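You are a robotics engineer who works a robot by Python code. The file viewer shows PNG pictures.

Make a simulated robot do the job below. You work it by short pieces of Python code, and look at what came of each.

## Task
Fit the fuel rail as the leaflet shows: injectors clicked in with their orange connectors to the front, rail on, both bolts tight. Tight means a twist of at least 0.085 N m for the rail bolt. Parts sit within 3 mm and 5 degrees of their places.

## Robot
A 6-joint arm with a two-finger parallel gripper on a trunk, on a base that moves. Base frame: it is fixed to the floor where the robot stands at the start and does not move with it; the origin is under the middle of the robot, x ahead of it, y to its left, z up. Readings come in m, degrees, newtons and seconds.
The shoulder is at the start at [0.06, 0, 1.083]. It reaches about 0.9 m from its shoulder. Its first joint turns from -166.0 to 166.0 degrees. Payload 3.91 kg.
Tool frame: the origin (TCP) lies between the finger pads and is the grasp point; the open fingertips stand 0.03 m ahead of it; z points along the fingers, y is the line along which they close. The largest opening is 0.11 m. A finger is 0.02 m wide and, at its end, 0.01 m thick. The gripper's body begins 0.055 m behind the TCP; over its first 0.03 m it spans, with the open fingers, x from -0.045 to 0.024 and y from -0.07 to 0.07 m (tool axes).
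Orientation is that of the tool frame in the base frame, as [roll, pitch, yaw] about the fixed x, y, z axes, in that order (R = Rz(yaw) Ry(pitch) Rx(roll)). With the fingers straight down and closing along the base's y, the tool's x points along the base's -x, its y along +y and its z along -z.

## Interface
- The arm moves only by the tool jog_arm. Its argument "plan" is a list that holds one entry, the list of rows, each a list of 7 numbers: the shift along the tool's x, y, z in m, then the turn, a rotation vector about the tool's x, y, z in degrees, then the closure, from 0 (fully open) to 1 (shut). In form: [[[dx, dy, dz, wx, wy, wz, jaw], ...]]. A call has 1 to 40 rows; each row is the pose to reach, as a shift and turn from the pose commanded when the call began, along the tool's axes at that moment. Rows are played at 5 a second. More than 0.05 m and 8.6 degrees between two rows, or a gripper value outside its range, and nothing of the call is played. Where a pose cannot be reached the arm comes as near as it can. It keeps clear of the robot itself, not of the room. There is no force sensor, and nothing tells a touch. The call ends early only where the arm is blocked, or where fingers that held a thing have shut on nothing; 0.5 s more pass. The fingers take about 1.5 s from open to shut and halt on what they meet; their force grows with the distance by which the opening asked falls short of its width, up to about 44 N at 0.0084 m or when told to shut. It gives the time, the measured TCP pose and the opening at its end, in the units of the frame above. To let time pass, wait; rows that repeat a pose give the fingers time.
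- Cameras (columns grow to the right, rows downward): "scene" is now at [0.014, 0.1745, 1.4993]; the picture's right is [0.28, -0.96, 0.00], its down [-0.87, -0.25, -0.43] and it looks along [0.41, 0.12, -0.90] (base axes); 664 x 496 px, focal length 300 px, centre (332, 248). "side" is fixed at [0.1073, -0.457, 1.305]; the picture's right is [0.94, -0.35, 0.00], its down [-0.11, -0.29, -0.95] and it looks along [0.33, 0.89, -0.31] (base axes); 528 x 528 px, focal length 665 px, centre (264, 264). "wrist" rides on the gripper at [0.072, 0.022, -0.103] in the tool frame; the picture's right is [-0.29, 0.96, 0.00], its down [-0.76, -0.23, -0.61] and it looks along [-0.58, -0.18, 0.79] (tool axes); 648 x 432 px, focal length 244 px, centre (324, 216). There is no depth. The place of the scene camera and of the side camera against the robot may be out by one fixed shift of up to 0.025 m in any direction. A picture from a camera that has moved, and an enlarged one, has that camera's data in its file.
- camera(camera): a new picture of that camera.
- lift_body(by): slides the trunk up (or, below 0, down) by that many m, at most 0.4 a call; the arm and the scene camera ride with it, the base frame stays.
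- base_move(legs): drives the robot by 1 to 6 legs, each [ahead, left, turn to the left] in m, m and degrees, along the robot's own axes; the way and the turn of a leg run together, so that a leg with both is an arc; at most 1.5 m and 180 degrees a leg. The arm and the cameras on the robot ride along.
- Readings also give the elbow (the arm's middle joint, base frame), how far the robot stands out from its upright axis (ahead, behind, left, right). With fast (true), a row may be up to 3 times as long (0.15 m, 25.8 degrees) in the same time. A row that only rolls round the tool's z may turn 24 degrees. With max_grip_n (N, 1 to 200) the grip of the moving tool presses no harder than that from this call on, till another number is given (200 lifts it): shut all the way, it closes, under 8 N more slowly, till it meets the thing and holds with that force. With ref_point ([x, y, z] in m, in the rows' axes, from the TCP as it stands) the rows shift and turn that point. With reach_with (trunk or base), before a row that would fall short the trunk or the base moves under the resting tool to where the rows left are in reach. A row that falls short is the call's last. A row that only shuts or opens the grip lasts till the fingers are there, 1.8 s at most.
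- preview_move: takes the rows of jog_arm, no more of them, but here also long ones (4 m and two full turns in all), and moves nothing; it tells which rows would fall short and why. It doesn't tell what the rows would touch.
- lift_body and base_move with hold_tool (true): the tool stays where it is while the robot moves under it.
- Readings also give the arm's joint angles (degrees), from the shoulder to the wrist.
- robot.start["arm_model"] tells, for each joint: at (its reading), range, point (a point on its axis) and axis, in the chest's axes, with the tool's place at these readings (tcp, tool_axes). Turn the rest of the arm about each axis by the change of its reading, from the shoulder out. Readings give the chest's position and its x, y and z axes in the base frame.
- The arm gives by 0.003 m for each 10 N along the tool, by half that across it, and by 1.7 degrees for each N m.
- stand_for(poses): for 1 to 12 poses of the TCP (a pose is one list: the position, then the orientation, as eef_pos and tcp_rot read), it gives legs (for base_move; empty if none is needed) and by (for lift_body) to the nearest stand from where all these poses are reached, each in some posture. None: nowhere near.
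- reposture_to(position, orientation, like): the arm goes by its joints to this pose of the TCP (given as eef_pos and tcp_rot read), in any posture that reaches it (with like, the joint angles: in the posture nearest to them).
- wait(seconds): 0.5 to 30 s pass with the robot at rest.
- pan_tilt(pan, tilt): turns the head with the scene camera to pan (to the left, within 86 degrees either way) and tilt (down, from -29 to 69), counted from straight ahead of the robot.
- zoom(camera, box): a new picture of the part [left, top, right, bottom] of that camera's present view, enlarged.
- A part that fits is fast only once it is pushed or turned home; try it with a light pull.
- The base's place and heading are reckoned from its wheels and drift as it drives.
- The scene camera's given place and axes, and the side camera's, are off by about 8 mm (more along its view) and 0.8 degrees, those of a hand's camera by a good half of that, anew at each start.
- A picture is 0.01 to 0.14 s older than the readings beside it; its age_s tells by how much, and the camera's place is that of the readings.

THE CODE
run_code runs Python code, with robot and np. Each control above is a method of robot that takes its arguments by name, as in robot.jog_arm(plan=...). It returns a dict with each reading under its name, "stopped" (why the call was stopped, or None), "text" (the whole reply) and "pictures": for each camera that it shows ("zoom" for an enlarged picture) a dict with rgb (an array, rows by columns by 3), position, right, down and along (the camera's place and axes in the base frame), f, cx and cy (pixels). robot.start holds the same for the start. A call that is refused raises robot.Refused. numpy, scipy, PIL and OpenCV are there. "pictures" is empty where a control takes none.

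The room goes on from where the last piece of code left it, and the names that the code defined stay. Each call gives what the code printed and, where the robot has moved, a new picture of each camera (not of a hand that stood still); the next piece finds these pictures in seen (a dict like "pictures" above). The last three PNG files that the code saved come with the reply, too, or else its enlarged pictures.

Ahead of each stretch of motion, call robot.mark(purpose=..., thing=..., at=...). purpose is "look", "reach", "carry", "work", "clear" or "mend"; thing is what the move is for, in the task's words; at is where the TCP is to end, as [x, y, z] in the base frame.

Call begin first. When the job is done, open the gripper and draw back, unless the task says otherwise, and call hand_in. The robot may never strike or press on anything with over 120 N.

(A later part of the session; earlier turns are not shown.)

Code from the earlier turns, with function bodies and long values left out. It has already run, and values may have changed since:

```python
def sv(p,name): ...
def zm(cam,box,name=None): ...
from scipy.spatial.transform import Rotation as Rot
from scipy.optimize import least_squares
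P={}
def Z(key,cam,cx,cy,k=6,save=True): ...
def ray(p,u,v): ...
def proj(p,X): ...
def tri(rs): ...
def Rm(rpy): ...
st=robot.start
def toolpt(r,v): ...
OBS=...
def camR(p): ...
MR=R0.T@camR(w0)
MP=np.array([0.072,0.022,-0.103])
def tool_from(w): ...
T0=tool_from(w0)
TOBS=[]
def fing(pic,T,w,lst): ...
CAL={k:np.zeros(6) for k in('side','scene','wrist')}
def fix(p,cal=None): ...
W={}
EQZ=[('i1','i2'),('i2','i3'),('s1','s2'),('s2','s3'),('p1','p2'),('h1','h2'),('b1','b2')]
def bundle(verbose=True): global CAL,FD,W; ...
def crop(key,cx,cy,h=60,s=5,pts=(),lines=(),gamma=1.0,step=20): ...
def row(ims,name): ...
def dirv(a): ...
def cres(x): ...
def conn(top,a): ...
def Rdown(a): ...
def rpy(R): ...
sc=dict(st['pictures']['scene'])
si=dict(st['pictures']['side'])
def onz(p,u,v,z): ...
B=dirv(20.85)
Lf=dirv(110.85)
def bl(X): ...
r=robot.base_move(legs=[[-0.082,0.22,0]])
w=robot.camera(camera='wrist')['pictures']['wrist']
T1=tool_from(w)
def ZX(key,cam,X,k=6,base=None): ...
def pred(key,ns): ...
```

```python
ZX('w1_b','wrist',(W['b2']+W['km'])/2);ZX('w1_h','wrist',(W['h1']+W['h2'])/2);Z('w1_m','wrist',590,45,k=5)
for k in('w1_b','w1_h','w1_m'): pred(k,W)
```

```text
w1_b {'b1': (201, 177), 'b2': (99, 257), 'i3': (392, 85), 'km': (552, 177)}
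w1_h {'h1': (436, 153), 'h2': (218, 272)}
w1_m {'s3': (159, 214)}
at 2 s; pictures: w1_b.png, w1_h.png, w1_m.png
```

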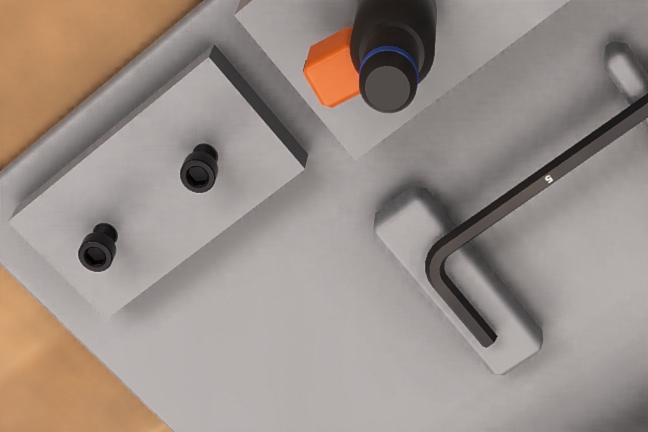

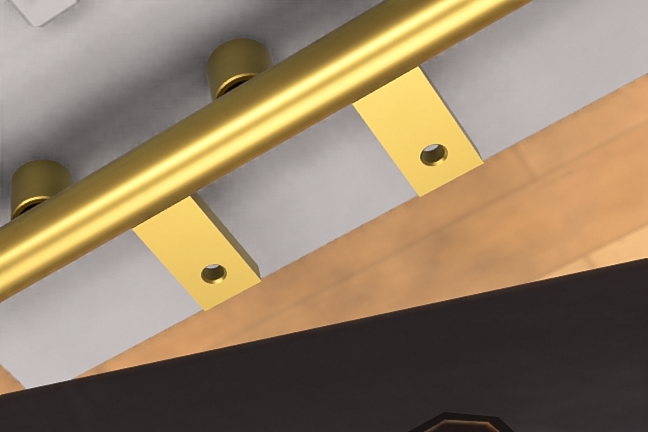

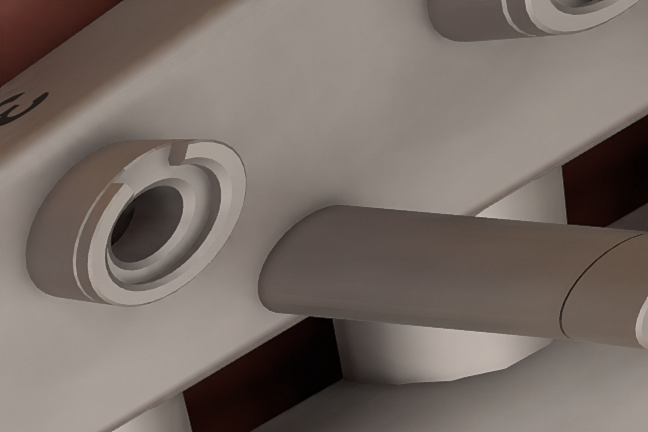

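```python
OBS+=[('p1','sc1_man',211.5,150),('p2','sc1_man',431,137.5),('s1','sc1_man',129.5,354),('s2','sc1_man',337,340.5),('s3','sc1_man',543,328),
('i1','sc1_inj',73,233),('i2','sc1_inj',218,223),('i3','sc1_inj',361,213),('b1','sc1_inj',480,267),('b2','sc1_inj',577,260),('km','sc1_inj',248.5,161),
('i1','w1_inj',543,49),('i2','w1_inj',320,219),('i3','w1_inj',123,370),('b1','w1_b',198,176),('b2','w1_b',95,256),('km','w1_b',549,179),
('h1','w1_h',434,156),('h2','w1_h',214,274)]
fing('si_g1',T1,0.11,[(1,1,122,262),(-1,1,220,253),(1,-1,309,402)])
fing('sc_g1',T1,0.11,[(1,1,133,234),(1,-1,531,319),(-1,-1,529,267)])
EP0={'sc_inj','sc_man','sc_rail','wr0'}
PITCH=None;EXTRA=[]
def bundle(verbose=True):
    global CAL,W,FD,EP
    names=sorted(set(o[0] for o in OBS))
    X0=[W[n] if n in W else tri([ray(fix(P[o[1]]),o[2],o[3]) for o in OBS if o[0]==n])[0] for n in names]
    def un(x): return {k:x[6*i:6*i+6] for i,k in enumerate(('side','scene','wrist'))},x[18:21],x[21:25],{n:x[25+3*i:28+3*i] for i,n in enumerate(names)}
    def res(x,show=False):
        cal,fd,ep,w=un(x);r=[];F={}
        E=lambda X,s:X+s*(ep[:3]+ep[3]*np.array([-X[1],X[0],0]))
        def g(k):
            if k not in F:F[k]=fix(P[k],cal)
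            return F[k]
        for n,k,u,v in OBS:
            f=g(k);X=E(w[n],1) if k in EP0 else w[n];e=proj(f,X)-[u,v];dist=np.linalg.norm(X-f['position'])
            s=np.hypot(1.0,0.0002*f['f']/dist if P[k]['cam']=='wrist' else 0)
            r+=list(e/s)
            if show and np.abs(e/s).max()>1.8: print('  res',n,k,e.round(1))
        for k,u,v,T,pt in TOBS:
            f=g(k);X=T[0]+T[1]@(pt+fd*np.sign(pt))
            if k=='si_g0':X=E(X,-1)
            e=proj(f,X)-[u,v];dist=np.linalg.norm(X-f['position'])
            s=np.hypot(1.2,0.0002*f['f']/dist);r+=list(e/s)
            if show and np.abs(e/s).max()>1.8: print('  res',pt,k,e.round(1))
        for k in('side','scene'): r+=list(cal[k][:3]/0.017)+list(cal[k][3:]/np.radians(0.7))
        r+=list(cal['wrist'][:3]/[.004,.004,.007])+list(cal['wrist'][3:]/np.radians(0.45))+list(fd/0.0007)+list(ep/[.004,.004,.0004,.005])
        for a,b in EQZ: r.append((w[a][2]-w[b][2])/0.0002)
        D=lambda a,b:np.linalg.norm(w[a]-w[b])
        r+=[(D('s1','s2')-D('s2','s3'))/2e-4,(D('p1','p2')-D('s1','s3')/2)/2e-4,(D('h1','h2')-D('p1','p2'))/2e-4]
        return np.array(r)
    x0=np.concatenate([CAL['side'],CAL['scene'],CAL['wrist'],np.zeros(7)]+X0)
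    s=least_squares(res,x0,x_scale=0.001,loss='soft_l1',f_scale=2)
    CAL,FD,EP,W=un(s.x);C=np.sqrt(np.diag(np.linalg.inv(s.jac.T@s.jac)))
    if verbose:
        res(s.x,True);print('cost',s.cost,len(s.fun),'fd',(FD*1e3).round(2),'ep',(EP*1e3).round(2))
        for k in CAL: print(k,(CAL[k][:3]*1e3).round(1),np.degrees(CAL[k][3:]).round(2))
        for i,n in enumerate(names): print(n,W[n].round(4),(C[25+3*i:28+3*i]*1e3).round(1),bl(W[n]))
        print('pitch',np.linalg.norm(W['s1']-W['s3'])/2,[round(np.degrees(np.arctan2(*(W[a]-W[b])[1::-1]))-90,2) for a,b in(('s1','s3'),('p1','p2'),('h1','h2'),('i1','b2'))])
bundle()
for k,a,b in(('w1_inj',(353,157),(378,103)),('w1_inj',(304,123),(324,72)),('w1_inj',(67,389),(95,375)),('w1_inj',(47,328),(86,308)),('w1_inj',(470,42),(419,24))):
    d=onz(P[k],*b,.91)-onz(P[k],*a,.91);print(np.degrees(np.arctan2(d[1],d[0]))%360)
# heights on injector 2 from side
f=fix(P['si_inj']);tow=f['position']-W['i2'];tow[2]=0;tow/=np.linalg.norm(tow)
dist=(W['i2']-f['position'])@f['along'];print('mm/px',dist/f['f']*1e3,'body',101*(dist+.012)/f['f'],'stem',65*dist/f['f'])
for dz in np.arange(0.02,0.066,0.005): print(round(dz,3),proj(f,W['i2']-[0,0,dz]).round(),proj(f,W['i2']-[0,0,dz]+tow*.0105).round())
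```

```text
res b1 wr0 [2.3 0.2]
  res [0.01  0.055 0.03 ] sc_g0 [-1.1  2.3]
cost 26.836221711274376 165 fd [-0.38  0.09  0.03] ep [ 0.55  0.75 -0.14  1.45]
side [-8.9  0.9 12.7] [-0.28  0.22 -0.07]
scene [-3.3 -4.5  9.9] [ 0.11  0.2  -0.1 ]
wrist [0.5 3.4 8.6] [ 0.12  0.23 -0.09]
b1 [0.3817 0.1171 0.8937] [1.3 1.  2.5] [ 0.3984 -0.0264  0.8937]
b2 [0.3957 0.08   0.8936] [1.3 1.3 2.5] [ 0.3983 -0.0661  0.8936]
h1 [0.5358 0.2862 0.9071] [2.3 1.  2.6] [0.6025 0.0768 0.9071]
h2 [0.5636 0.212  0.9071] [2.6 0.7 2.6] [ 0.6022 -0.0025  0.9071]
i1 [0.3185 0.2837 0.9418] [0.8 0.8 2. ] [0.3986 0.1517 0.9418]
i2 [0.3378 0.2328 0.9419] [0.9 0.5 2. ] [0.3985 0.0973 0.9419]
i3 [0.3571 0.182  0.9419] [1.  0.5 2. ] [0.3985 0.043  0.9419]
km [0.4132 0.2086 0.8848] [1.4 0.6 2.6] [0.4604 0.0479 0.8848]
p1 [0.3282 0.5946 1.008 ] [0.9 3.5 1.7] [0.5184 0.4389 1.008 ]
p2 [0.3561 0.5204 1.0079] [1.  2.8 1.7] [0.518  0.3595 1.0079]
s1 [0.2768 0.6174 0.9441] [1.1 3.7 2.1] [0.4785 0.4785 0.9441]
s2 [0.3049 0.5433 0.9441] [1.  3.  2.1] [0.4783 0.3992 0.9441]
s3 [0.3327 0.469  0.9441] [1.  2.4 2.1] [0.4778 0.3198 0.9441]
pitch 0.07930729819729417 [np.float64(20.62), np.float64(20.58), np.float64(20.57), np.float64(20.76)]
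140.09591422661356
142.5677681000731
99.9433999998475
99.84814044242255
236.6671809165786
mm/px 0.20305974070883923 body 0.020812633420820986 stem 0.013198883146074548
0.02 [225. 211.] [225. 236.]
0.025 [225. 233.] [225. 258.]
0.03 [225. 254.] [225. 280.]
0.035 [225. 276.] [225. 302.]
0.04 [225. 297.] [225. 324.]
0.045 [225. 319.] [225. 345.]
0.05 [225. 340.] [226. 367.]
0.055 [225. 362.] [226. 388.]
0.06 [226. 383.] [226. 410.]
0.065 [226. 404.] [226. 431.]
at 2 s; pictures: none, as the robot has not moved
```

```python
CMD=[T1[0].copy(),T1[1].copy()];JAW=0.0;ANG=180.25;LOG=[]
def jw(w): return 1-w/0.11
def torows(poses):
    return [[float(q) for q in list(CMD[1].T@(p-CMD[0]))+list(np.degrees(Rot.from_matrix(CMD[1].T@R).as_rotvec()))+[j]] for p,R,j in poses]
def play(poses,quiet=False,**kw):
    global JAW,last,TM
    last=robot.jog_arm(plan=[torows(poses)],**kw)
    CMD[0],CMD[1],JAW=poses[-1][0].copy(),poses[-1][1].copy(),poses[-1][2]
    w=last['pictures'].get('wrist') or robot.camera(camera='wrist')['pictures']['wrist']
    TM=tool_from(w);LOG.append((CMD[0].copy(),CMD[1].copy(),TM,last['eef_pos'],last['tcp_rot'],last['joint angles'],last['width']))
    if not quiet: print('t',last['t'],'stopped',last['stopped'],'w',last['width'],'tcp',TM[0].round(4),'err mm',((TM[0]-CMD[0])*1e3).round(1),'deg',np.degrees(Rot.from_matrix(CMD[1].T@TM[1]).as_rotvec()).round(2),'eef-cam',((last['eef_pos']-TM[0])*1e3).round(1),'q',last['joint angles'],'chest',last['chest position'][2])
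    if last['stopped']: print(last['text'])
    return last
def smooth(pts,rad):
    pts=[np.array(p,float) for p in pts];out=[pts[0]]
    for i in range(1,len(pts)-1):
        a,b,c=pts[i-1:i+2];la,lc=np.linalg.norm(a-b),np.linalg.norm(c-b)
        p0=b+(a-b)/la*min(rad,la*.5);p2=b+(c-b)/lc*min(rad,lc*.5)
        out+=[(1-t)**2*p0+2*t*(1-t)*b+t*t*p2 for t in np.linspace(0,1,12)]
    return np.array(out+[pts[-1]])
def path(pts,ang=None,jaw=None,v=0.2,rad=0.04,rs=(0,1),js=(0,1),n=None,R=None):
    C=smooth([CMD[0]]+list(pts),rad);S=np.r_[0,np.cumsum(np.linalg.norm(np.diff(C,axis=0),axis=1))]
    R1=R if R is not None else (CMD[1] if ang is None else Rdown(ang));rv=Rot.from_matrix(CMD[1].T@R1).as_rotvec()
    j1=JAW if jaw is None else jaw
    n=n or max(2,int(np.ceil(1.5*S[-1]/v*5)))
    while True:
        t=np.arange(0,n+1)/n;s=3*t**2-2*t**3
        u=np.clip((s-rs[0])/(rs[1]-rs[0]),0,1);q=np.clip((s-js[0])/(js[1]-js[0]),0,1)
        if np.diff(u).max()*np.degrees(np.linalg.norm(rv))<8.3: break
        n+=1
    return [(np.array([np.interp(s[i]*S[-1],S,C[:,k]) for k in range(3)]),CMD[1]@Rot.from_rotvec(rv*u[i]).as_matrix(),JAW+(j1-JAW)*q[i]) for i in range(1,n+1)]
UP=np.array([0,0,1.])
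IA={'i1':236.5,'i2':141.0,'i3':280.3}
robot.mark(purpose='reach',thing='first injector',at=list(map(float,W['i1']-UP*.014)))
pl=path([W['i1']+UP*.10,W['i1']+UP*.045],ang=IA['i1'],jaw=jw(.044),v=.22,rs=(0,.92),js=(0,.8));print(len(pl))
print(robot.preview_move(plan=[torows(pl)])['text'])
play(pl)
ZX('w2','wrist',W['i1']-UP*.015,k=3);ZX('si2','side',W['i1']+UP*.0);ZX('sc2','scene',W['i1'])
def predf(key,T=None,w=None):
    T=T or TM;w=w or last['width'];f=fix(P[key])
    print(key,{(sx,sy):tuple(int(q) for q in proj(f,T[0]+T[1]@(np.array([sx*.01,sy*w/2,.03])+FD*[sx,sy,1])).round()) for sx,sy in((1,1),(-1,1),(1,-1),(-1,-1))})
for k in('w2','si2','sc2'): pred(k,W);predf(k)
```

```text
12
every row is in reach
t 5.3 stopped None w 0.0441 tcp [0.3174 0.2833 0.9868] err mm [-1.1 -0.3 -0. ] deg [-0.32  0.3   0.02] eef-cam [1.  0.4 0.6] q [-10.7, 22.4, 0.0, 107.4, -0.1, 50.4, -45.3] chest 1.0825
w2 {'i1': (323, 245), 'i2': (62, 163)}
w2 {(1, 1): (426, 196), (-1, 1): (447, 285), (1, -1): (201, 259), (-1, -1): (237, 339)}
si2 {'i1': (263, 262), 'i2': (428, 351)}
si2 {(1, 1): (142, 207), (-1, 1): (170, 170), (1, -1): (346, 229), (-1, -1): (370, 191)}
sc2 {'i1': (333, 248), 'i2': (478, 238), 'i3': (621, 228), 'km': (508, 176)}
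sc2 {(1, 1): (324, 281), (-1, 1): (284, 245), (1, -1): (406, 213), (-1, -1): (366, 179)}
at 5 s; pictures: scene, wrist, side, w2.png, si2.png, sc2.png
```

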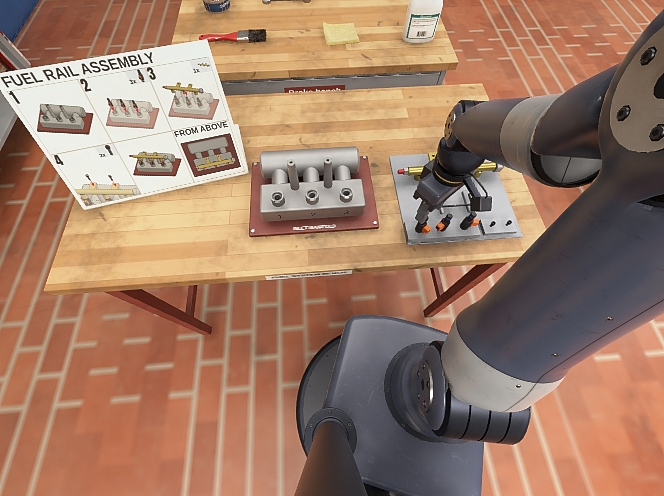

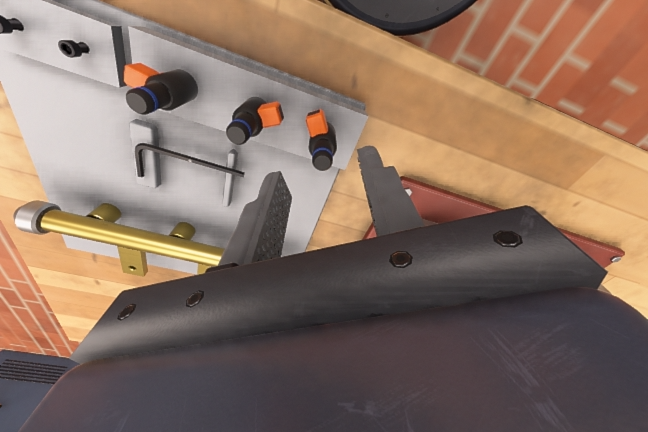

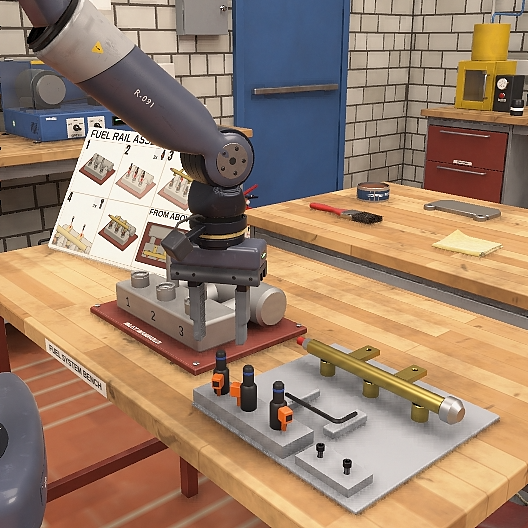

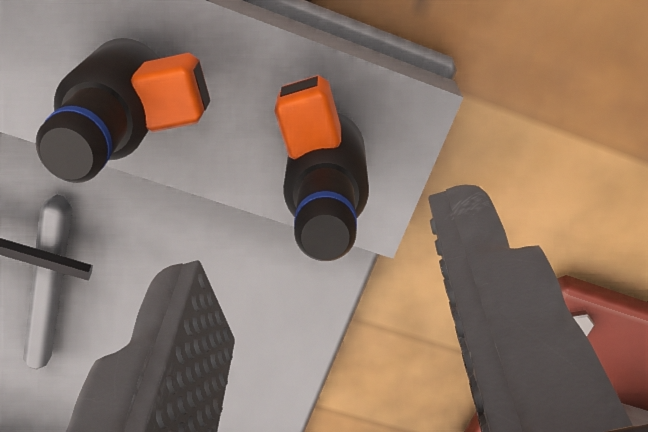

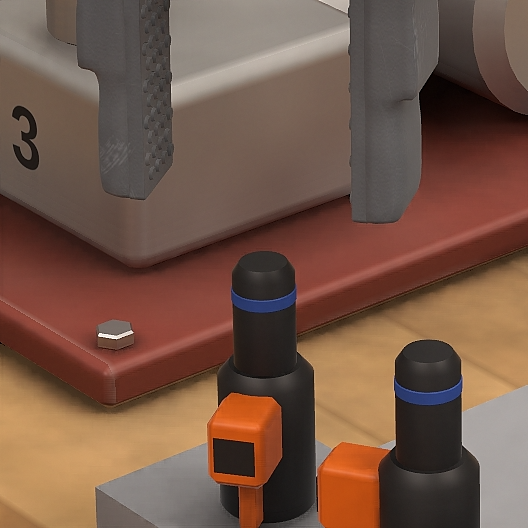

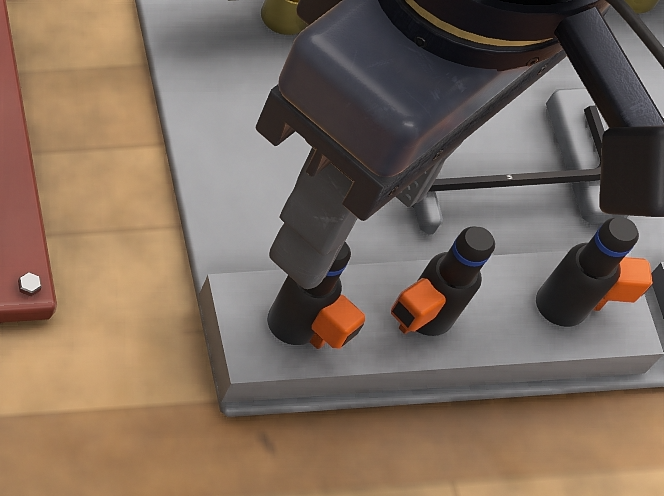

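```python
T2=TM
ZX('w2b','wrist',(W['i3']+W['b1']+W['km'])/3,k=3);ZX('w2c','wrist',W['h2'],k=3)
pred('w2b',W);pred('w2c',W)
row([crop('si2',150,180,h=40,s=4,gamma=.7),crop('si2',370,200,h=40,s=4,gamma=.7),crop('w2',324,230,h=40,s=4,gamma=.6),crop('w2',70,150,h=40,s=4,gamma=.6)],'a.png')
```

```text
w2b {'b1': (107, 29), 'i2': (623, 289), 'i3': (321, 193), 'km': (484, 365)}
w2c {'h1': (549, 259), 'h2': (324, 216)}
at 5 s; pictures: w2b.png, w2c.png, a.png
```

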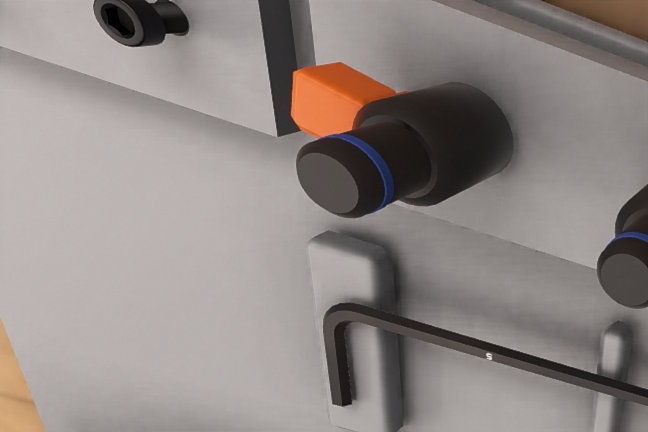

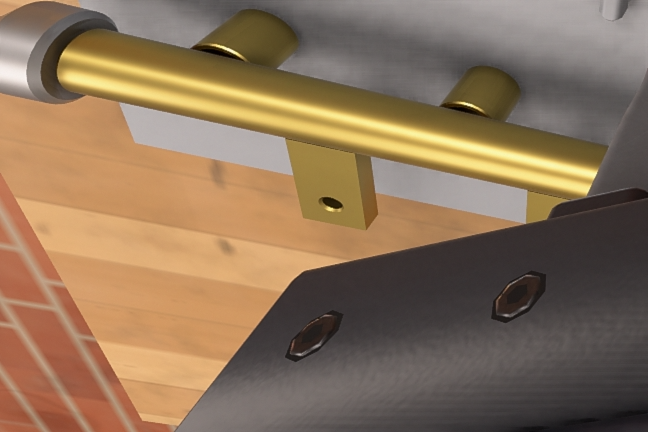

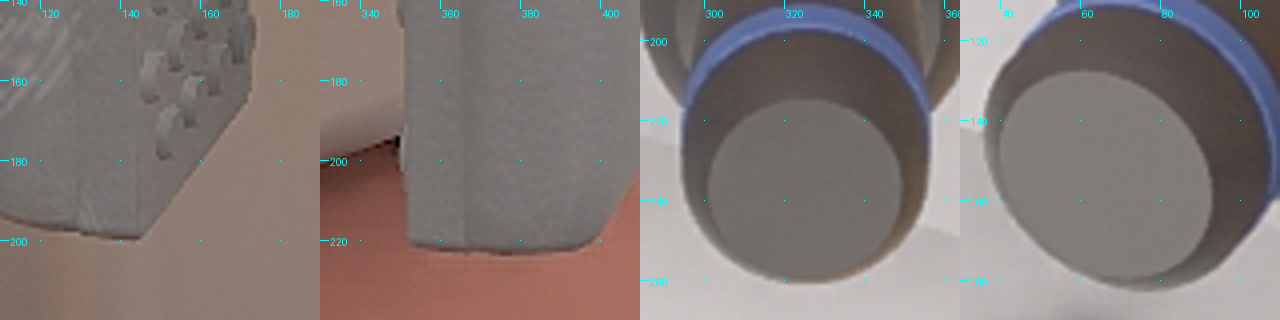

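```python
OBS+=[('i1','w2',325.2,237),('i2','w2',66.5,153.5),('i2','w2b',627,279),('i3','w2b',328,183),('b1','w2b',119,21),('km','w2b',489,356),('h2','w2c',330.5,204.5),('i1','si2',263.5,261.5),('i2','si2',428.5,350.5),('i2','sc2',479,238),('i3','sc2',624,229),('km','sc2',509.5,176)]
fing('si2',T2,0.0441,[(1,1,145,200),(-1,1,172.5,164),(1,-1,352,221)])
fing('w2',T2,0.0441,[(1,1,428,195),(1,-1,199,259),(-1,-1,236,340)])
AM=st['arm_model']
def FK(r):
    q=np.array(r['joint angles'])-AM['at'];R=np.eye(3);t=np.zeros(3)
    for i in range(7):
        a=np.array(AM['axis'][i])
        if not a.any(): continue
        Ri=Rot.from_rotvec(a/np.linalg.norm(a)*np.radians(q[i])).as_matrix();p=np.array(AM['point'][i]);t=t+R@(p-Ri@p);R=R@Ri
    C=np.array(r['chest axes']).T
    return np.array(r['chest position'])+C@(R@AM['tcp']+t),C@R@np.array(AM['tool_axes']).T
Tf=FK(last);print('FK-cmd',((Tf[0]-CMD[0])*1e3).round(1),np.degrees(Rot.from_matrix(CMD[1].T@Tf[1]).as_rotvec()).round(2),last['text'])
POSE={'T0':T0,'T1':T1,'T2':(CMD[0].copy(),CMD[1].copy())}
PK={k:'T0' for k in('wr0','w_f1','w_f2','si_g0','sc_g0')};PK.update({k:'T1' for k in('w1_inj','w1_b','w1_h','w1_m','si_g1','sc_g1')});PK.update({k:'T2' for k in('w2','w2b','w2c','si2','sc2')})
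DP={}
def pose(k,dp=None):
    d=(dp or DP).get(k,np.zeros(6));T=POSE[k];return T[0]+d[:3],T[1]@Rot.from_rotvec(d[3:]).as_matrix()
def wcam(p,T,cal=None):
    d=(cal or CAL)['wrist'];R=T[1]@MR;R2=R@Rot.from_rotvec(d[3:]).as_matrix()
    return dict(position=T[0]+T[1]@MP+R@d[:3],right=R2[:,0],down=R2[:,1],along=R2[:,2],f=p['f'],cx=p['cx'],cy=p['cy'])
def cam(k,cal=None,dp=None): return wcam(P[k],pose(PK[k],dp),cal) if P[k]['cam']=='wrist' else fix(P[k],cal)
def bundle(verbose=True):
    global CAL,W,FD,EP,DP
    names=sorted(set(o[0] for o in OBS));pk=list(POSE);m=25+6*len(pk)
    X0=[W[n] if n in W else tri([ray(cam(o[1]),o[2],o[3]) for o in OBS if o[0]==n])[0] for n in names]
    def un(x): return {k:x[6*i:6*i+6] for i,k in enumerate(('side','scene','wrist'))},x[18:21],x[21:25],{k:x[25+6*i:31+6*i] for i,k in enumerate(pk)},{n:x[m+3*i:m+3+3*i] for i,n in enumerate(names)}
    def res(x,show=False):
        cal,fd,ep,dp,w=un(x);r=[];F={}
        E=lambda X,s:X+s*(ep[:3]+ep[3]*np.array([-X[1],X[0],0]))
        def g(k):
            if k not in F:F[k]=cam(k,cal,dp)
            return F[k]
        for n,k,u,v in OBS:
            f=g(k);X=E(w[n],1) if k in EP0 else w[n];e=proj(f,X)-[u,v];dist=np.linalg.norm(X-f['position'])
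            s=np.hypot(0.8,0.0001*f['f']/dist if P[k]['cam']=='wrist' else 0)
            r+=list(e/s)
            if show and np.abs(e/s).max()>2: print('  res',n,k,e.round(1))
        for k,u,v,_,pt in TOBS:
            T=pose(PK[k],dp);f=g(k);X=T[0]+T[1]@(pt+fd*np.sign(pt))
            if k=='si_g0':X=E(X,-1)
            e=proj(f,X)-[u,v];dist=np.linalg.norm(X-f['position'])
            s=np.hypot(1.2,0.00015*f['f']/dist);r+=list(e/s)
            if show and np.abs(e/s).max()>2: print('  res',pt,k,e.round(1))
        for k in('side','scene'): r+=list(cal[k][:3]/0.017)+list(cal[k][3:]/np.radians(0.7))
        r+=list(cal['wrist'][:3]/[.004,.004,.007])+list(cal['wrist'][3:]/np.radians(0.45))+list(fd/[.0007,.0007,.0001])+list(ep/[.004,.004,.0004,.005])
        for k in pk: r+=list(dp[k][:3]/0.001)+list(dp[k][3:]/np.radians(0.25))
        for a,b in EQZ: r.append((w[a][2]-w[b][2])/0.0001)
        D=lambda a,b:np.linalg.norm(w[a]-w[b])
        r+=[(D('s1','s2')-D('s2','s3'))/1e-4,(D('p1','p2')-D('s1','s3')/2)/1e-4,(D('h1','h2')-D('p1','p2'))/1e-4]
        return np.array(r)
    x0=np.concatenate([CAL['side'],CAL['scene'],CAL['wrist'],FD,EP]+[DP.get(k,np.zeros(6)) for k in pk]+X0)
    s=least_squares(res,x0,x_scale=0.001,loss='soft_l1',f_scale=2,max_nfev=15)
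    CAL,FD,EP,DP,w=un(s.x);W.update(w);C=np.sqrt(np.diag(np.linalg.inv(s.jac.T@s.jac)))
    if verbose:
        res(s.x,True);print('cost',s.cost,len(s.fun),'fd',(FD*1e3).round(2),'ep',(EP*1e3).round(2))
        for k in CAL: print(k,(CAL[k][:3]*1e3).round(1),np.degrees(CAL[k][3:]).round(2))
        for k in DP: print(k,(DP[k][:3]*1e3).round(2),np.degrees(DP[k][3:]).round(2))
        for i,n in enumerate(names): print(n,W[n].round(4),(C[m+3*i:m+3+3*i]*1e3).round(1),bl(W[n]))
        print('pitch',np.linalg.norm(W['s1']-W['s3'])/2,[float(round(np.degrees(np.arctan2(*(W[a]-W[b])[1::-1]))-90,2)) for a,b in(('s1','s3'),('p1','p2'),('h1','h2'),('i1','b2'))])
bundle()
T=pose('T2');print('i1 in tool',(T[1].T@(W['i1']-T[0])*1e3).round(2))
print(P['sc2']['position'],P['sc1_man']['position'],P['sc2']['along'],P['sc1_man']['along'])
```

```text
FK-cmd [-0.6 -0.2  0.6] [-0.09  0.21  0.24] t: 5.3
eef_pos: [0.3184, 0.2837, 0.9874]
tcp_rot: [179.8, -0.3, -123.8]
width: 0.0441
joint angles: [-10.7, 22.4, 0.0, 107.4, -0.1, 50.4, -45.3]
elbow: [0.0874, 0.24, 1.4303]
joints allow a turn about the tool's z of: [210.0, -120.0]
trunk travel left (down, up): [-0.523, 0.067]
robot x, y, heading: [-0.0807, 0.2173, 0.1]
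stands out: [0.464, 0.296, 0.296, 0.296]
chest position: [-0.0848, 0.218, 1.0825]
chest axes: [[1.0, 0.0035, -0.0004], [-0.0035, 1.0, -0.0006], [0.0004, 0.0006, 1.0]]
head pan, tilt: [16.0, 64.5]
  res b1 wr0 [ 1.6 -0. ]
  res i3 sc2 [-1.9 -0.5]
cost 30.780907290603533 219 fd [-0.3   0.58  0.  ] ep [ 0.63  2.46 -0.1   2.03]
side [-12.1  -5.5  14.1] [-0.25  0.3  -0.09]
scene [-6.  -3.5 12.7] [ 0.12  0.18 -0.04]
wrist [0.9 3.6 7.5] [ 0.11  0.11 -0.15]
T0 [ 0.75 -0.24  0.14] [-0.16  0.    0.1 ]
T1 [-0.35 -0.1  -0.11] [-0.03 -0.07 -0.1 ]
T2 [-0.3   0.38 -0.11] [ 0.09  0.16 -0.05]
b1 [0.3824 0.1161 0.8913] [1.  0.8 1. ] [ 0.3987 -0.0276  0.8913]
b2 [0.3964 0.0786 0.8913] [1.1 0.9 1. ] [ 0.3985 -0.0676  0.8913]
h1 [0.5379 0.2866 0.9049] [1.3 1.  1.3] [0.6047 0.0764 0.9049]
h2 [0.5659 0.2117 0.9049] [1.4 1.  1.3] [ 0.6042 -0.0036  0.9049]
i1 [0.3185 0.284  0.9402] [0.8 0.7 0.9] [0.3987 0.152  0.9402]
i2 [0.3379 0.2326 0.9402] [0.8 0.7 0.9] [0.3986 0.0971 0.9402]
i3 [0.3573 0.1814 0.9402] [0.8 0.7 0.9] [0.3985 0.0423 0.9402]
km [0.4141 0.2082 0.8826] [1.  0.8 1.1] [0.461  0.0472 0.8826]
p1 [0.3286 0.5974 1.0071] [1.3 1.5 1. ] [0.5197 0.4413 1.0071]
p2 [0.3566 0.5225 1.0071] [1.1 1.3 1. ] [0.5192 0.3613 1.0071]
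s1 [0.2769 0.6205 0.9427] [1.3 1.6 1.1] [0.4796 0.4813 0.9427]
s2 [0.3051 0.5457 0.9427] [1.2 1.4 1.1] [0.4794 0.4014 0.9427]
s3 [0.333  0.4708 0.9427] [1.1 1.1 1.1] [0.4788 0.3214 0.9427]
pitch 0.0799563397776768 [20.55, 20.48, 20.5, 20.79]
i1 in tool [-0.2  -0.19 46.54]
[-0.0709  0.3925  1.4993] [-0.0712  0.3925  1.4993] [ 0.4132  0.1194 -0.9028] [ 0.4134  0.1195 -0.9027]
at 5 s; pictures: none, as the robot has not moved
```

```python
def onzk(k,u,v,z):
    o,d=ray(cam(k),u,v);return o+d*(z-o[2])/d[2]
def az(d): return float(np.degrees(np.arctan2(d[1],d[0]))%360)
a1=az((onzk('w2',281,97,.9096)+onzk('w2',318,87,.9096))/2-W['i1']);a2=az((onzk('w2',193,68,.9096)+onzk('w2',203,111,.9096))/2-W['i2']);print(a1,a2)
def hold(j,n=1,base=None):
    b=base or (CMD[0],CMD[1]);return [(b[0].copy(),b[1].copy(),j)]*n
G1=np.array([CMD[0][0]+.0002,CMD[0][1],W['i1'][2]-.014])
pl=path([G1],v=.1,ang=(a1+236.5)/2 if abs(a1-236.5)<3 else 236.5);pl+=hold(1,1,pl[-1])
play(pl)
NP=[2]
def newpose():
    NP[0]+=1;k='T%d'%NP[0];PEND[k]=(CMD[0].copy(),CMD[1].copy());return k
PEND={}
def WZ(key,pt,k=3):
    # enlarged wrist picture round a point given in the tool frame
    base=dict(f=243.7,cx=324,cy=216);u,v=proj(wcam(base,(np.zeros(3),np.eye(3))),np.array(pt));p=Z(key,'wrist',u,v,k);p['T']=(CMD[0].copy(),CMD[1].copy());return p
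def intool(X,T=None): T=T or CMD;return T[1].T@(X-T[0])
WZ('w3',[0.005,0,0.02],k=3);ZX('si3','side',W['i1']-UP*.03)
```

```text
235.62336199952546 140.67485342703225
t 7.5 stopped None w 0.0193 tcp [0.3194 0.2825 0.9266] err mm [ 0.7 -1.1  0.5] deg [-0.04  0.19  0.18] eef-cam [-0.7  1.8  3.2] q [-10.8, 30.6, 0.0, 109.9, -0.3, 39.5, -44.7] chest 1.0825
at 7 s; pictures: scene, wrist, side, w3.png, si3.png
```

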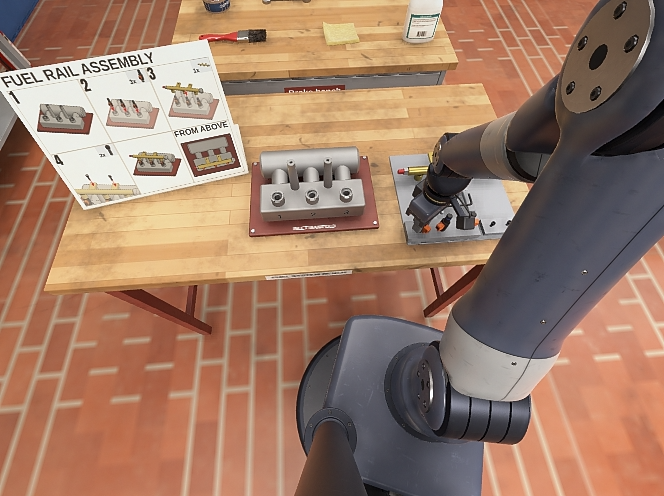

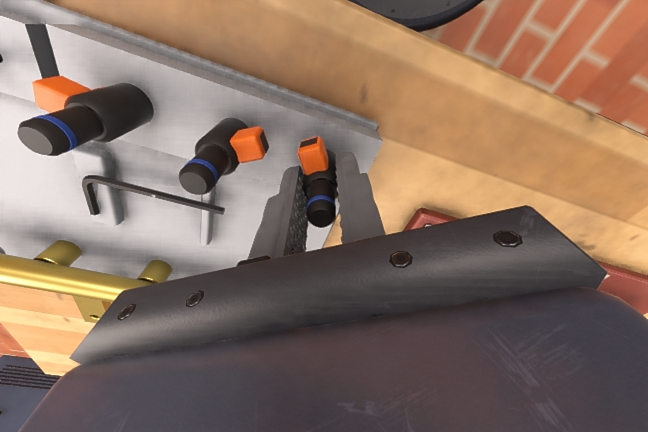

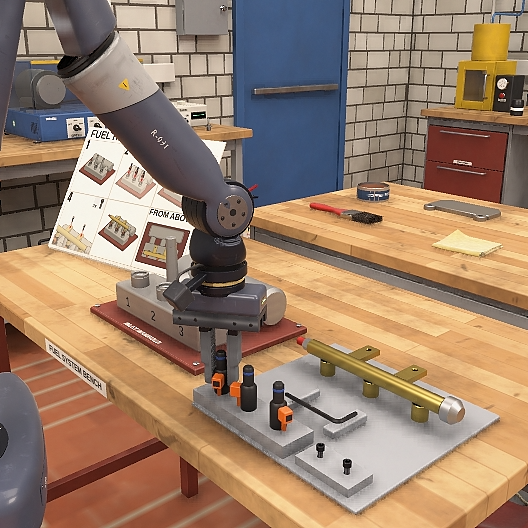

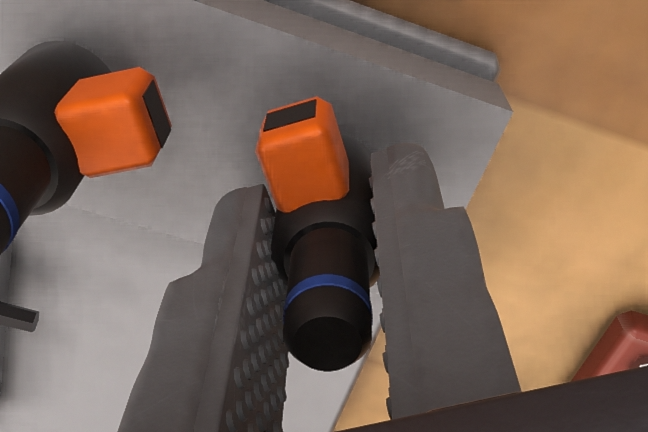

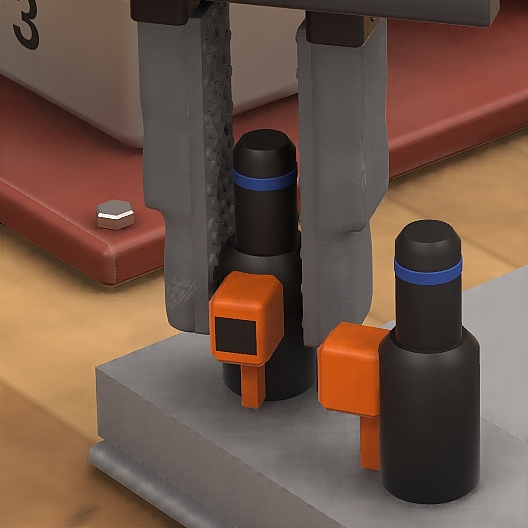

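```python
FRONT=200.55;B=dirv(20.55);Lf=dirv(110.55)
def atz(X,z): return np.array([X[0],X[1],z])
def mark(p,t,X): robot.mark(purpose=p,thing=t,at=[float(round(q,4)) for q in X])
mark('carry','first injector',atz(W['s1'],.979))
pl=path([atz(CMD[0],1.035),atz(W['s1'],1.04),atz(W['s1'],1.015)],ang=FRONT+.3,v=.22,rad=.05,rs=(.12,.88));print(len(pl))
print(robot.preview_move(plan=[torows(pl)])['text'])
play(pl)
WZ('w4',[0.005,0,0.045],k=3);ZX('si4','side',W['s1']+UP*.025);ZX('sc4','scene',W['s1']+UP*.01-Lf*.06)
POSE['T4']=(CMD[0].copy(),CMD[1].copy());PK.update(w4='T4',si4='T4',sc4='T4')
def pred(key,ns=None,T=None):
    f=cam(key) if (key in PK or P[key]['cam']!='wrist') else wcam(P[key],P[key]['T']);H,Wd=P[key]['rgb'].shape[:2]
    print(key,{n:tuple(float(q) for q in proj(f,W[n]).round(1)) for n in (ns or W) if 0<proj(f,W[n])[0]<Wd and 0<proj(f,W[n])[1]<H})
    T=CMD;w=last['width']
    print('  fingers',{(sx,sy):tuple(float(q) for q in proj(f,T[0]+T[1]@(np.array([sx*.01,sy*w/2,.03])+FD*[sx,sy,1])).round(1)) for sx,sy in((1,1),(-1,1),(1,-1),(-1,-1))})
for k in('w4','si4','sc4'): pred(k)
```

```text
16
every row is in reach
t 11.1 stopped None w 0.0193 tcp [0.2769 0.6179 1.012 ] err mm [ 0.  -2.6 -3. ] deg [-0.02 -0.02 -0.1 ] eef-cam [0.3 2.  1.4] q [-52.8, 39.1, 0.0, 75.1, -0.1, 65.8, 32.1] chest 1.0821
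w4 {'s1': (332.6, 187.1), 's2': (40.3, 270.8)}
  fingers {(1, 1): (368.6, 210.5), (-1, 1): (393.7, 297.5), (1, -1): (265.5, 239.5), (-1, -1): (297.7, 322.3)}
si4 {'p1': (455.2, 133.3), 's1': (268.2, 346.1), 's2': (423.4, 419.5)}
  fingers {(1, 1): (211.0, 203.1), (-1, 1): (270.3, 190.0), (1, -1): (249.1, 219.5), (-1, -1): (308.8, 206.0)}
sc4 {'p1': (260.0, 67.7), 'p2': (482.9, 55.3), 's1': (176.9, 273.3), 's2': (387.4, 260.1), 's3': (596.2, 247.7)}
  fingers {(1, 1): (129.1, 227.8), (-1, 1): (129.5, 184.0), (1, -1): (186.8, 224.1), (-1, -1): (186.5, 180.4)}
at 11 s; pictures: scene, wrist, side, w4.png, si4.png, sc4.png
```

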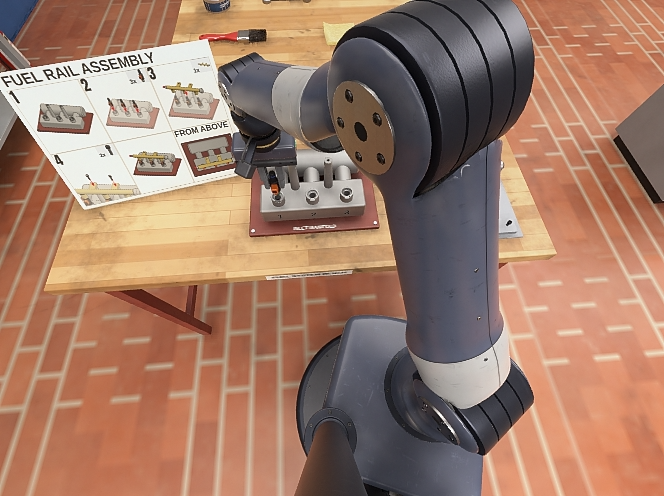

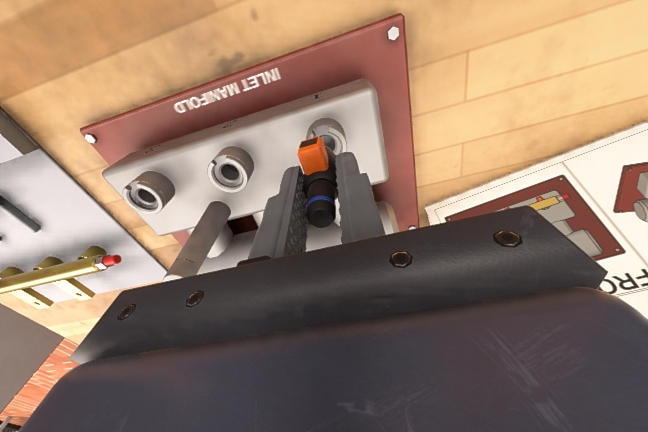

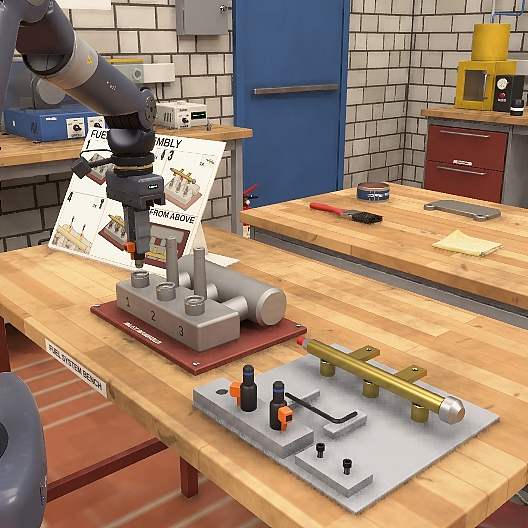

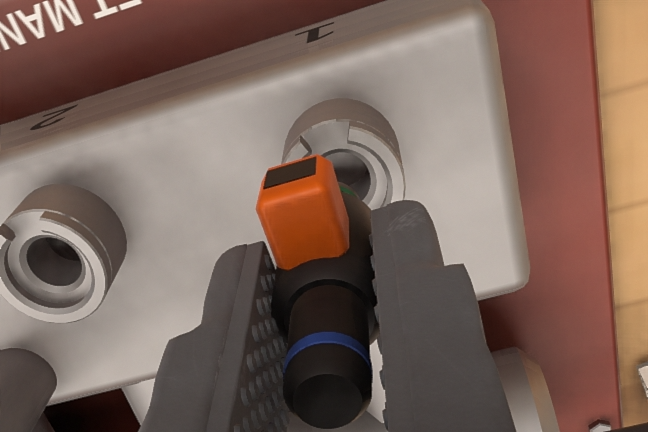

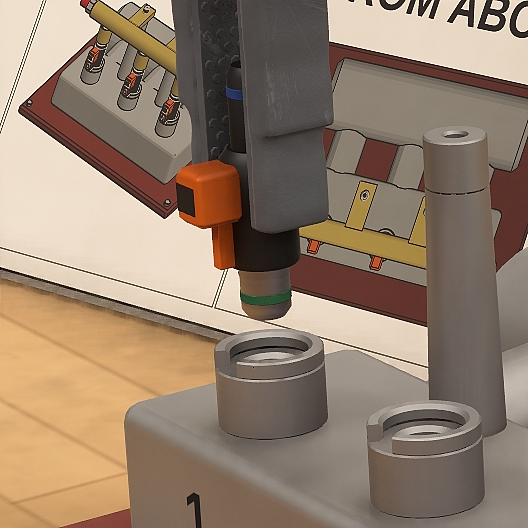

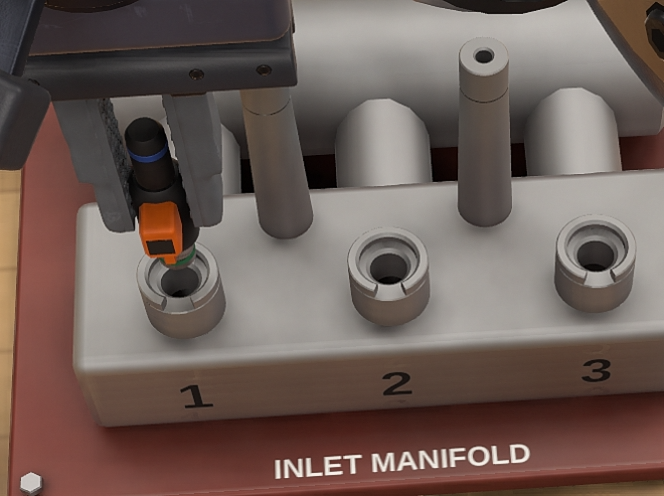

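```python
from scipy.ndimage import map_coordinates,gaussian_filter
from scipy.optimize import minimize
def circ(C,r,n=72,R=np.eye(3)):
    t=np.linspace(0,2*np.pi,n+1);return C+r*(np.outer(np.cos(t),R[:,0])+np.outer(np.sin(t),R[:,1]))
def camk(key): return cam(key) if (key in PK or P[key]['cam']!='wrist') else wcam(P[key],P[key]['T'])
def cscore(G,f,C,r,sg=0):
    a=proj(f,circ(C,r));b=proj(f,circ(C,r+1e-4));tn=np.gradient(a,axis=0);nn=np.c_[tn[:,1],-tn[:,0]];nn/=np.linalg.norm(nn,axis=1)[:,None];nn*=np.sign(((b-a)*nn).sum(1))[:,None]
    g=lambda q:map_coordinates(G,[q[:,1]-.5,q[:,0]-.5],order=1,mode='nearest')
    d=g(a+nn*.8)-g(a-nn*.8);d=np.abs(d) if sg==0 else np.maximum(d*sg,0)
    return np.sqrt(d+1e-6).mean()
def gray(key,s=.7): return gaussian_filter(np.sqrt(P[key]['rgb'].astype(float).mean(2)/255)*255,s)
def cfit(key,C,rs,span=.003,step=.0003):
    G=gray(key);f=camk(key)
    S=lambda d:-sum(cscore(G,f,C+[d[0],d[1],q[1]],q[0],q[2] if len(q)>2 else 0) for q in rs)
    g=np.arange(-span,span+1e-9,step);d=min(((x,y) for x in g for y in g),key=S)
    d=minimize(S,d,method='Nelder-Mead',options=dict(initial_simplex=np.array(d)+np.array([[0,0],[1,0],[0,1]])*step/2,xatol=1e-5,fatol=1e-4)).x
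    X=C+[d[0],d[1],0];return X,proj(f,X)
def show(key,X,rs,h=50,s=4,gamma=1):
    f=camk(key);return crop(key,*proj(f,X),h=h,s=s,gamma=gamma,lines=[proj(f,circ(X+UP*q[1],q[0])) for q in rs],pts=[proj(f,X)])
WZ('w4b',intool((W['s2']+W['s3'])/2),k=4);PK['w4b']='T4'
X,uv=cfit('w4b',W['s2'],[(.015,0)],span=.005);print(X-W['s2'])
G=gray('w4b');f=camk('w4b')
for dz in (0,-.001,-.004,-.005,-.006,-.007,-.008): 
    rr=np.arange(.006,.0165,.0001);sc_=np.array([cscore(G,f,X+UP*dz,r) for r in rr]);print(dz,[(round(rr[i]*1e3,1),round(sc_[i],1)) for i in range(1,len(rr)-1) if sc_[i]>max(sc_[i-1],sc_[i+1],1.9)])
row([show('w4b',X,[(.015,0)],h=110,s=4)],'a.png')
```

```text
[0.00075352 0.00159242 0.        ]
0 [(np.float64(7.2), np.float64(2.0)), (np.float64(7.7), np.float64(2.1)), (np.float64(8.1), np.float64(2.0)), (np.float64(9.1), np.float64(1.9)), (np.float64(10.5), np.float64(3.5)), (np.float64(12.4), np.float64(4.7)), (np.float64(15.1), np.float64(4.3)), (np.float64(15.6), np.float64(2.9))]
-0.001 [(np.float64(8.8), np.float64(2.4)), (np.float64(9.4), np.float64(2.2)), (np.float64(9.8), np.float64(2.2)), (np.float64(10.3), np.float64(2.3)), (np.float64(11.2), np.float64(4.1)), (np.float64(11.9), np.float64(2.0)), (np.float64(12.9), np.float64(2.2)), (np.float64(15.5), np.float64(3.4))]
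-0.004 [(np.float64(8.7), np.float64(3.5)), (np.float64(10.1), np.float64(3.0)), (np.float64(11.3), np.float64(2.2)), (np.float64(13.0), np.float64(2.9)), (np.float64(13.3), np.float64(2.8)), (np.float64(15.7), np.float64(2.9)), (np.float64(16.3), np.float64(2.1))]
-0.005 [(np.float64(6.5), np.float64(3.0)), (np.float64(7.9), np.float64(2.4)), (np.float64(8.7), np.float64(4.1)), (np.float64(9.5), np.float64(2.4)), (np.float64(10.4), np.float64(2.1)), (np.float64(10.6), np.float64(2.1)), (np.float64(11.4), np.float64(2.1)), (np.float64(12.0), np.float64(2.3)), (np.float64(13.1), np.float64(2.4)), (np.float64(13.6), np.float64(2.3)), (np.float64(15.4), np.float64(2.5)), (np.float64(15.8), np.float64(3.2))]
-0.006 [(np.float64(7.2), np.float64(5.4)), (np.float64(8.8), np.float64(2.8)), (np.float64(11.5), np.float64(2.8)), (np.float64(12.2), np.float64(2.6)), (np.float64(12.4), np.float64(2.7)), (np.float64(14.7), np.float64(2.9)), (np.float64(15.5), np.float64(2.6))]
-0.007 [(np.float64(7.4), np.float64(4.8)), (np.float64(11.7), np.float64(3.0)), (np.float64(14.3), np.float64(2.2)), (np.float64(14.9), np.float64(2.6)), (np.float64(15.7), np.float64(2.1))]
-0.008 [(np.float64(6.5), np.float64(2.7)), (np.float64(8.0), np.float64(3.7)), (np.float64(11.4), np.float64(2.6)), (np.float64(13.6), np.float64(2.4)), (np.float64(14.1), np.float64(2.4)), (np.float64(14.3), np.float64(2.4)), (np.float64(15.9), np.float64(2.1))]
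at 11 s; pictures: w4b.png, a.png
```

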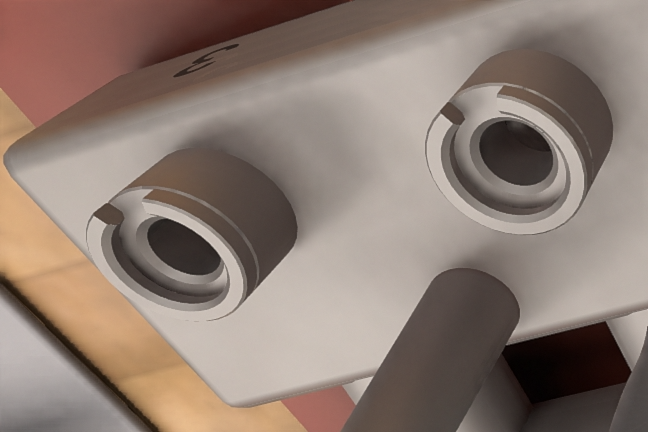

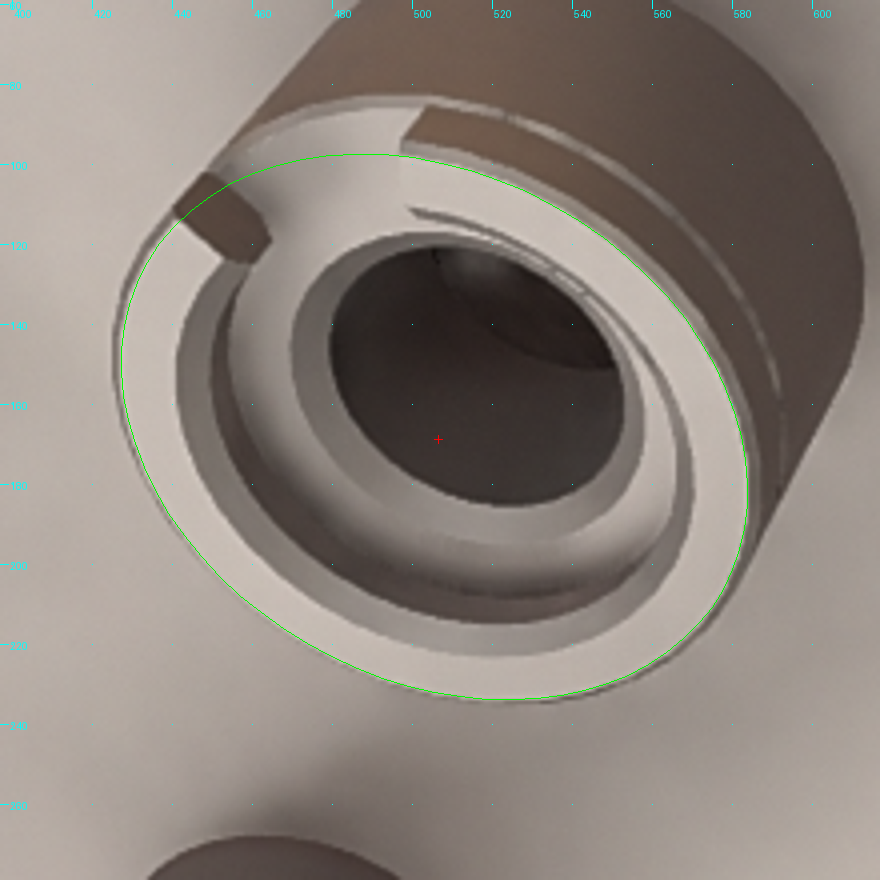

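```python
SR=[(.01495,0),(.01228,0)]
def setobs(n,k,uv):
    global OBS
    OBS=[o for o in OBS if not(o[0]==n and o[1]==k)]+[(n,k,float(uv[0]),float(uv[1]))]
ims=[]
for n,k in [('s1','w4'),('s2','w4b'),('s3','w4b'),('s1','si4'),('s2','si4'),('s2','sc4'),('s3','sc4')]+[(n,k) for k in('sc_man','sc1_man','si_man') for n in('s1','s2','s3')]:
    X,uv=cfit(k,W[n],[(r*(1.01 if k[0]=='w' else 1),z) for r,z in SR],span=.004,step=.0004);setobs(n,k,uv);print(n,k,uv.round(1),((X-W[n])*1e3).round(1))
    if k in('w4','si4'): ims.append(show(k,X,SR,h=70,s=3))
row(ims,'a.png')
row([crop('si4',265,265,h=75,s=5,gamma=.7),crop('sc4',165,220,h=62,s=6,gamma=.7)],'b.png')
```

```text
s1 w4 [341.4 191. ] [0.8 2.2 0. ]
s2 w4b [506.4 168.9] [0.7 1.6 0. ]
s3 w4b [166.5 264. ] [0.8 1.1 0. ]
s1 si4 [268.8 345.7] [0.2 0.3 0. ]
s2 si4 [424. 419.] [0.2 0.3 0. ]
s2 sc4 [387.8 259.2] [ 0.4 -0.   0. ]
s3 sc4 [596.4 246.4] [0.6 0.1 0. ]
s1 sc_man [107.7 300.9] [0.1 3.9 0. ]
s2 sc_man [324.7 286.5] [0.2 3.7 0. ]
s3 sc_man [539.5 272.5] [0.5 3.6 0. ]
s1 sc1_man [128.8 352.3] [0.5 0.3 0. ]
s2 sc1_man [337.1 339.5] [0.4 0.2 0. ]
s3 sc1_man [543.5 326.6] [0.6 0.3 0. ]
s1 si_man [131.7 209.3] [0.5 0.6 0. ]
s2 si_man [245.1 263.3] [0.3 0.4 0. ]
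s3 si_man [371.4 323.1] [0.5 0.5 0. ]
at 11 s; pictures: a.png, b.png
```

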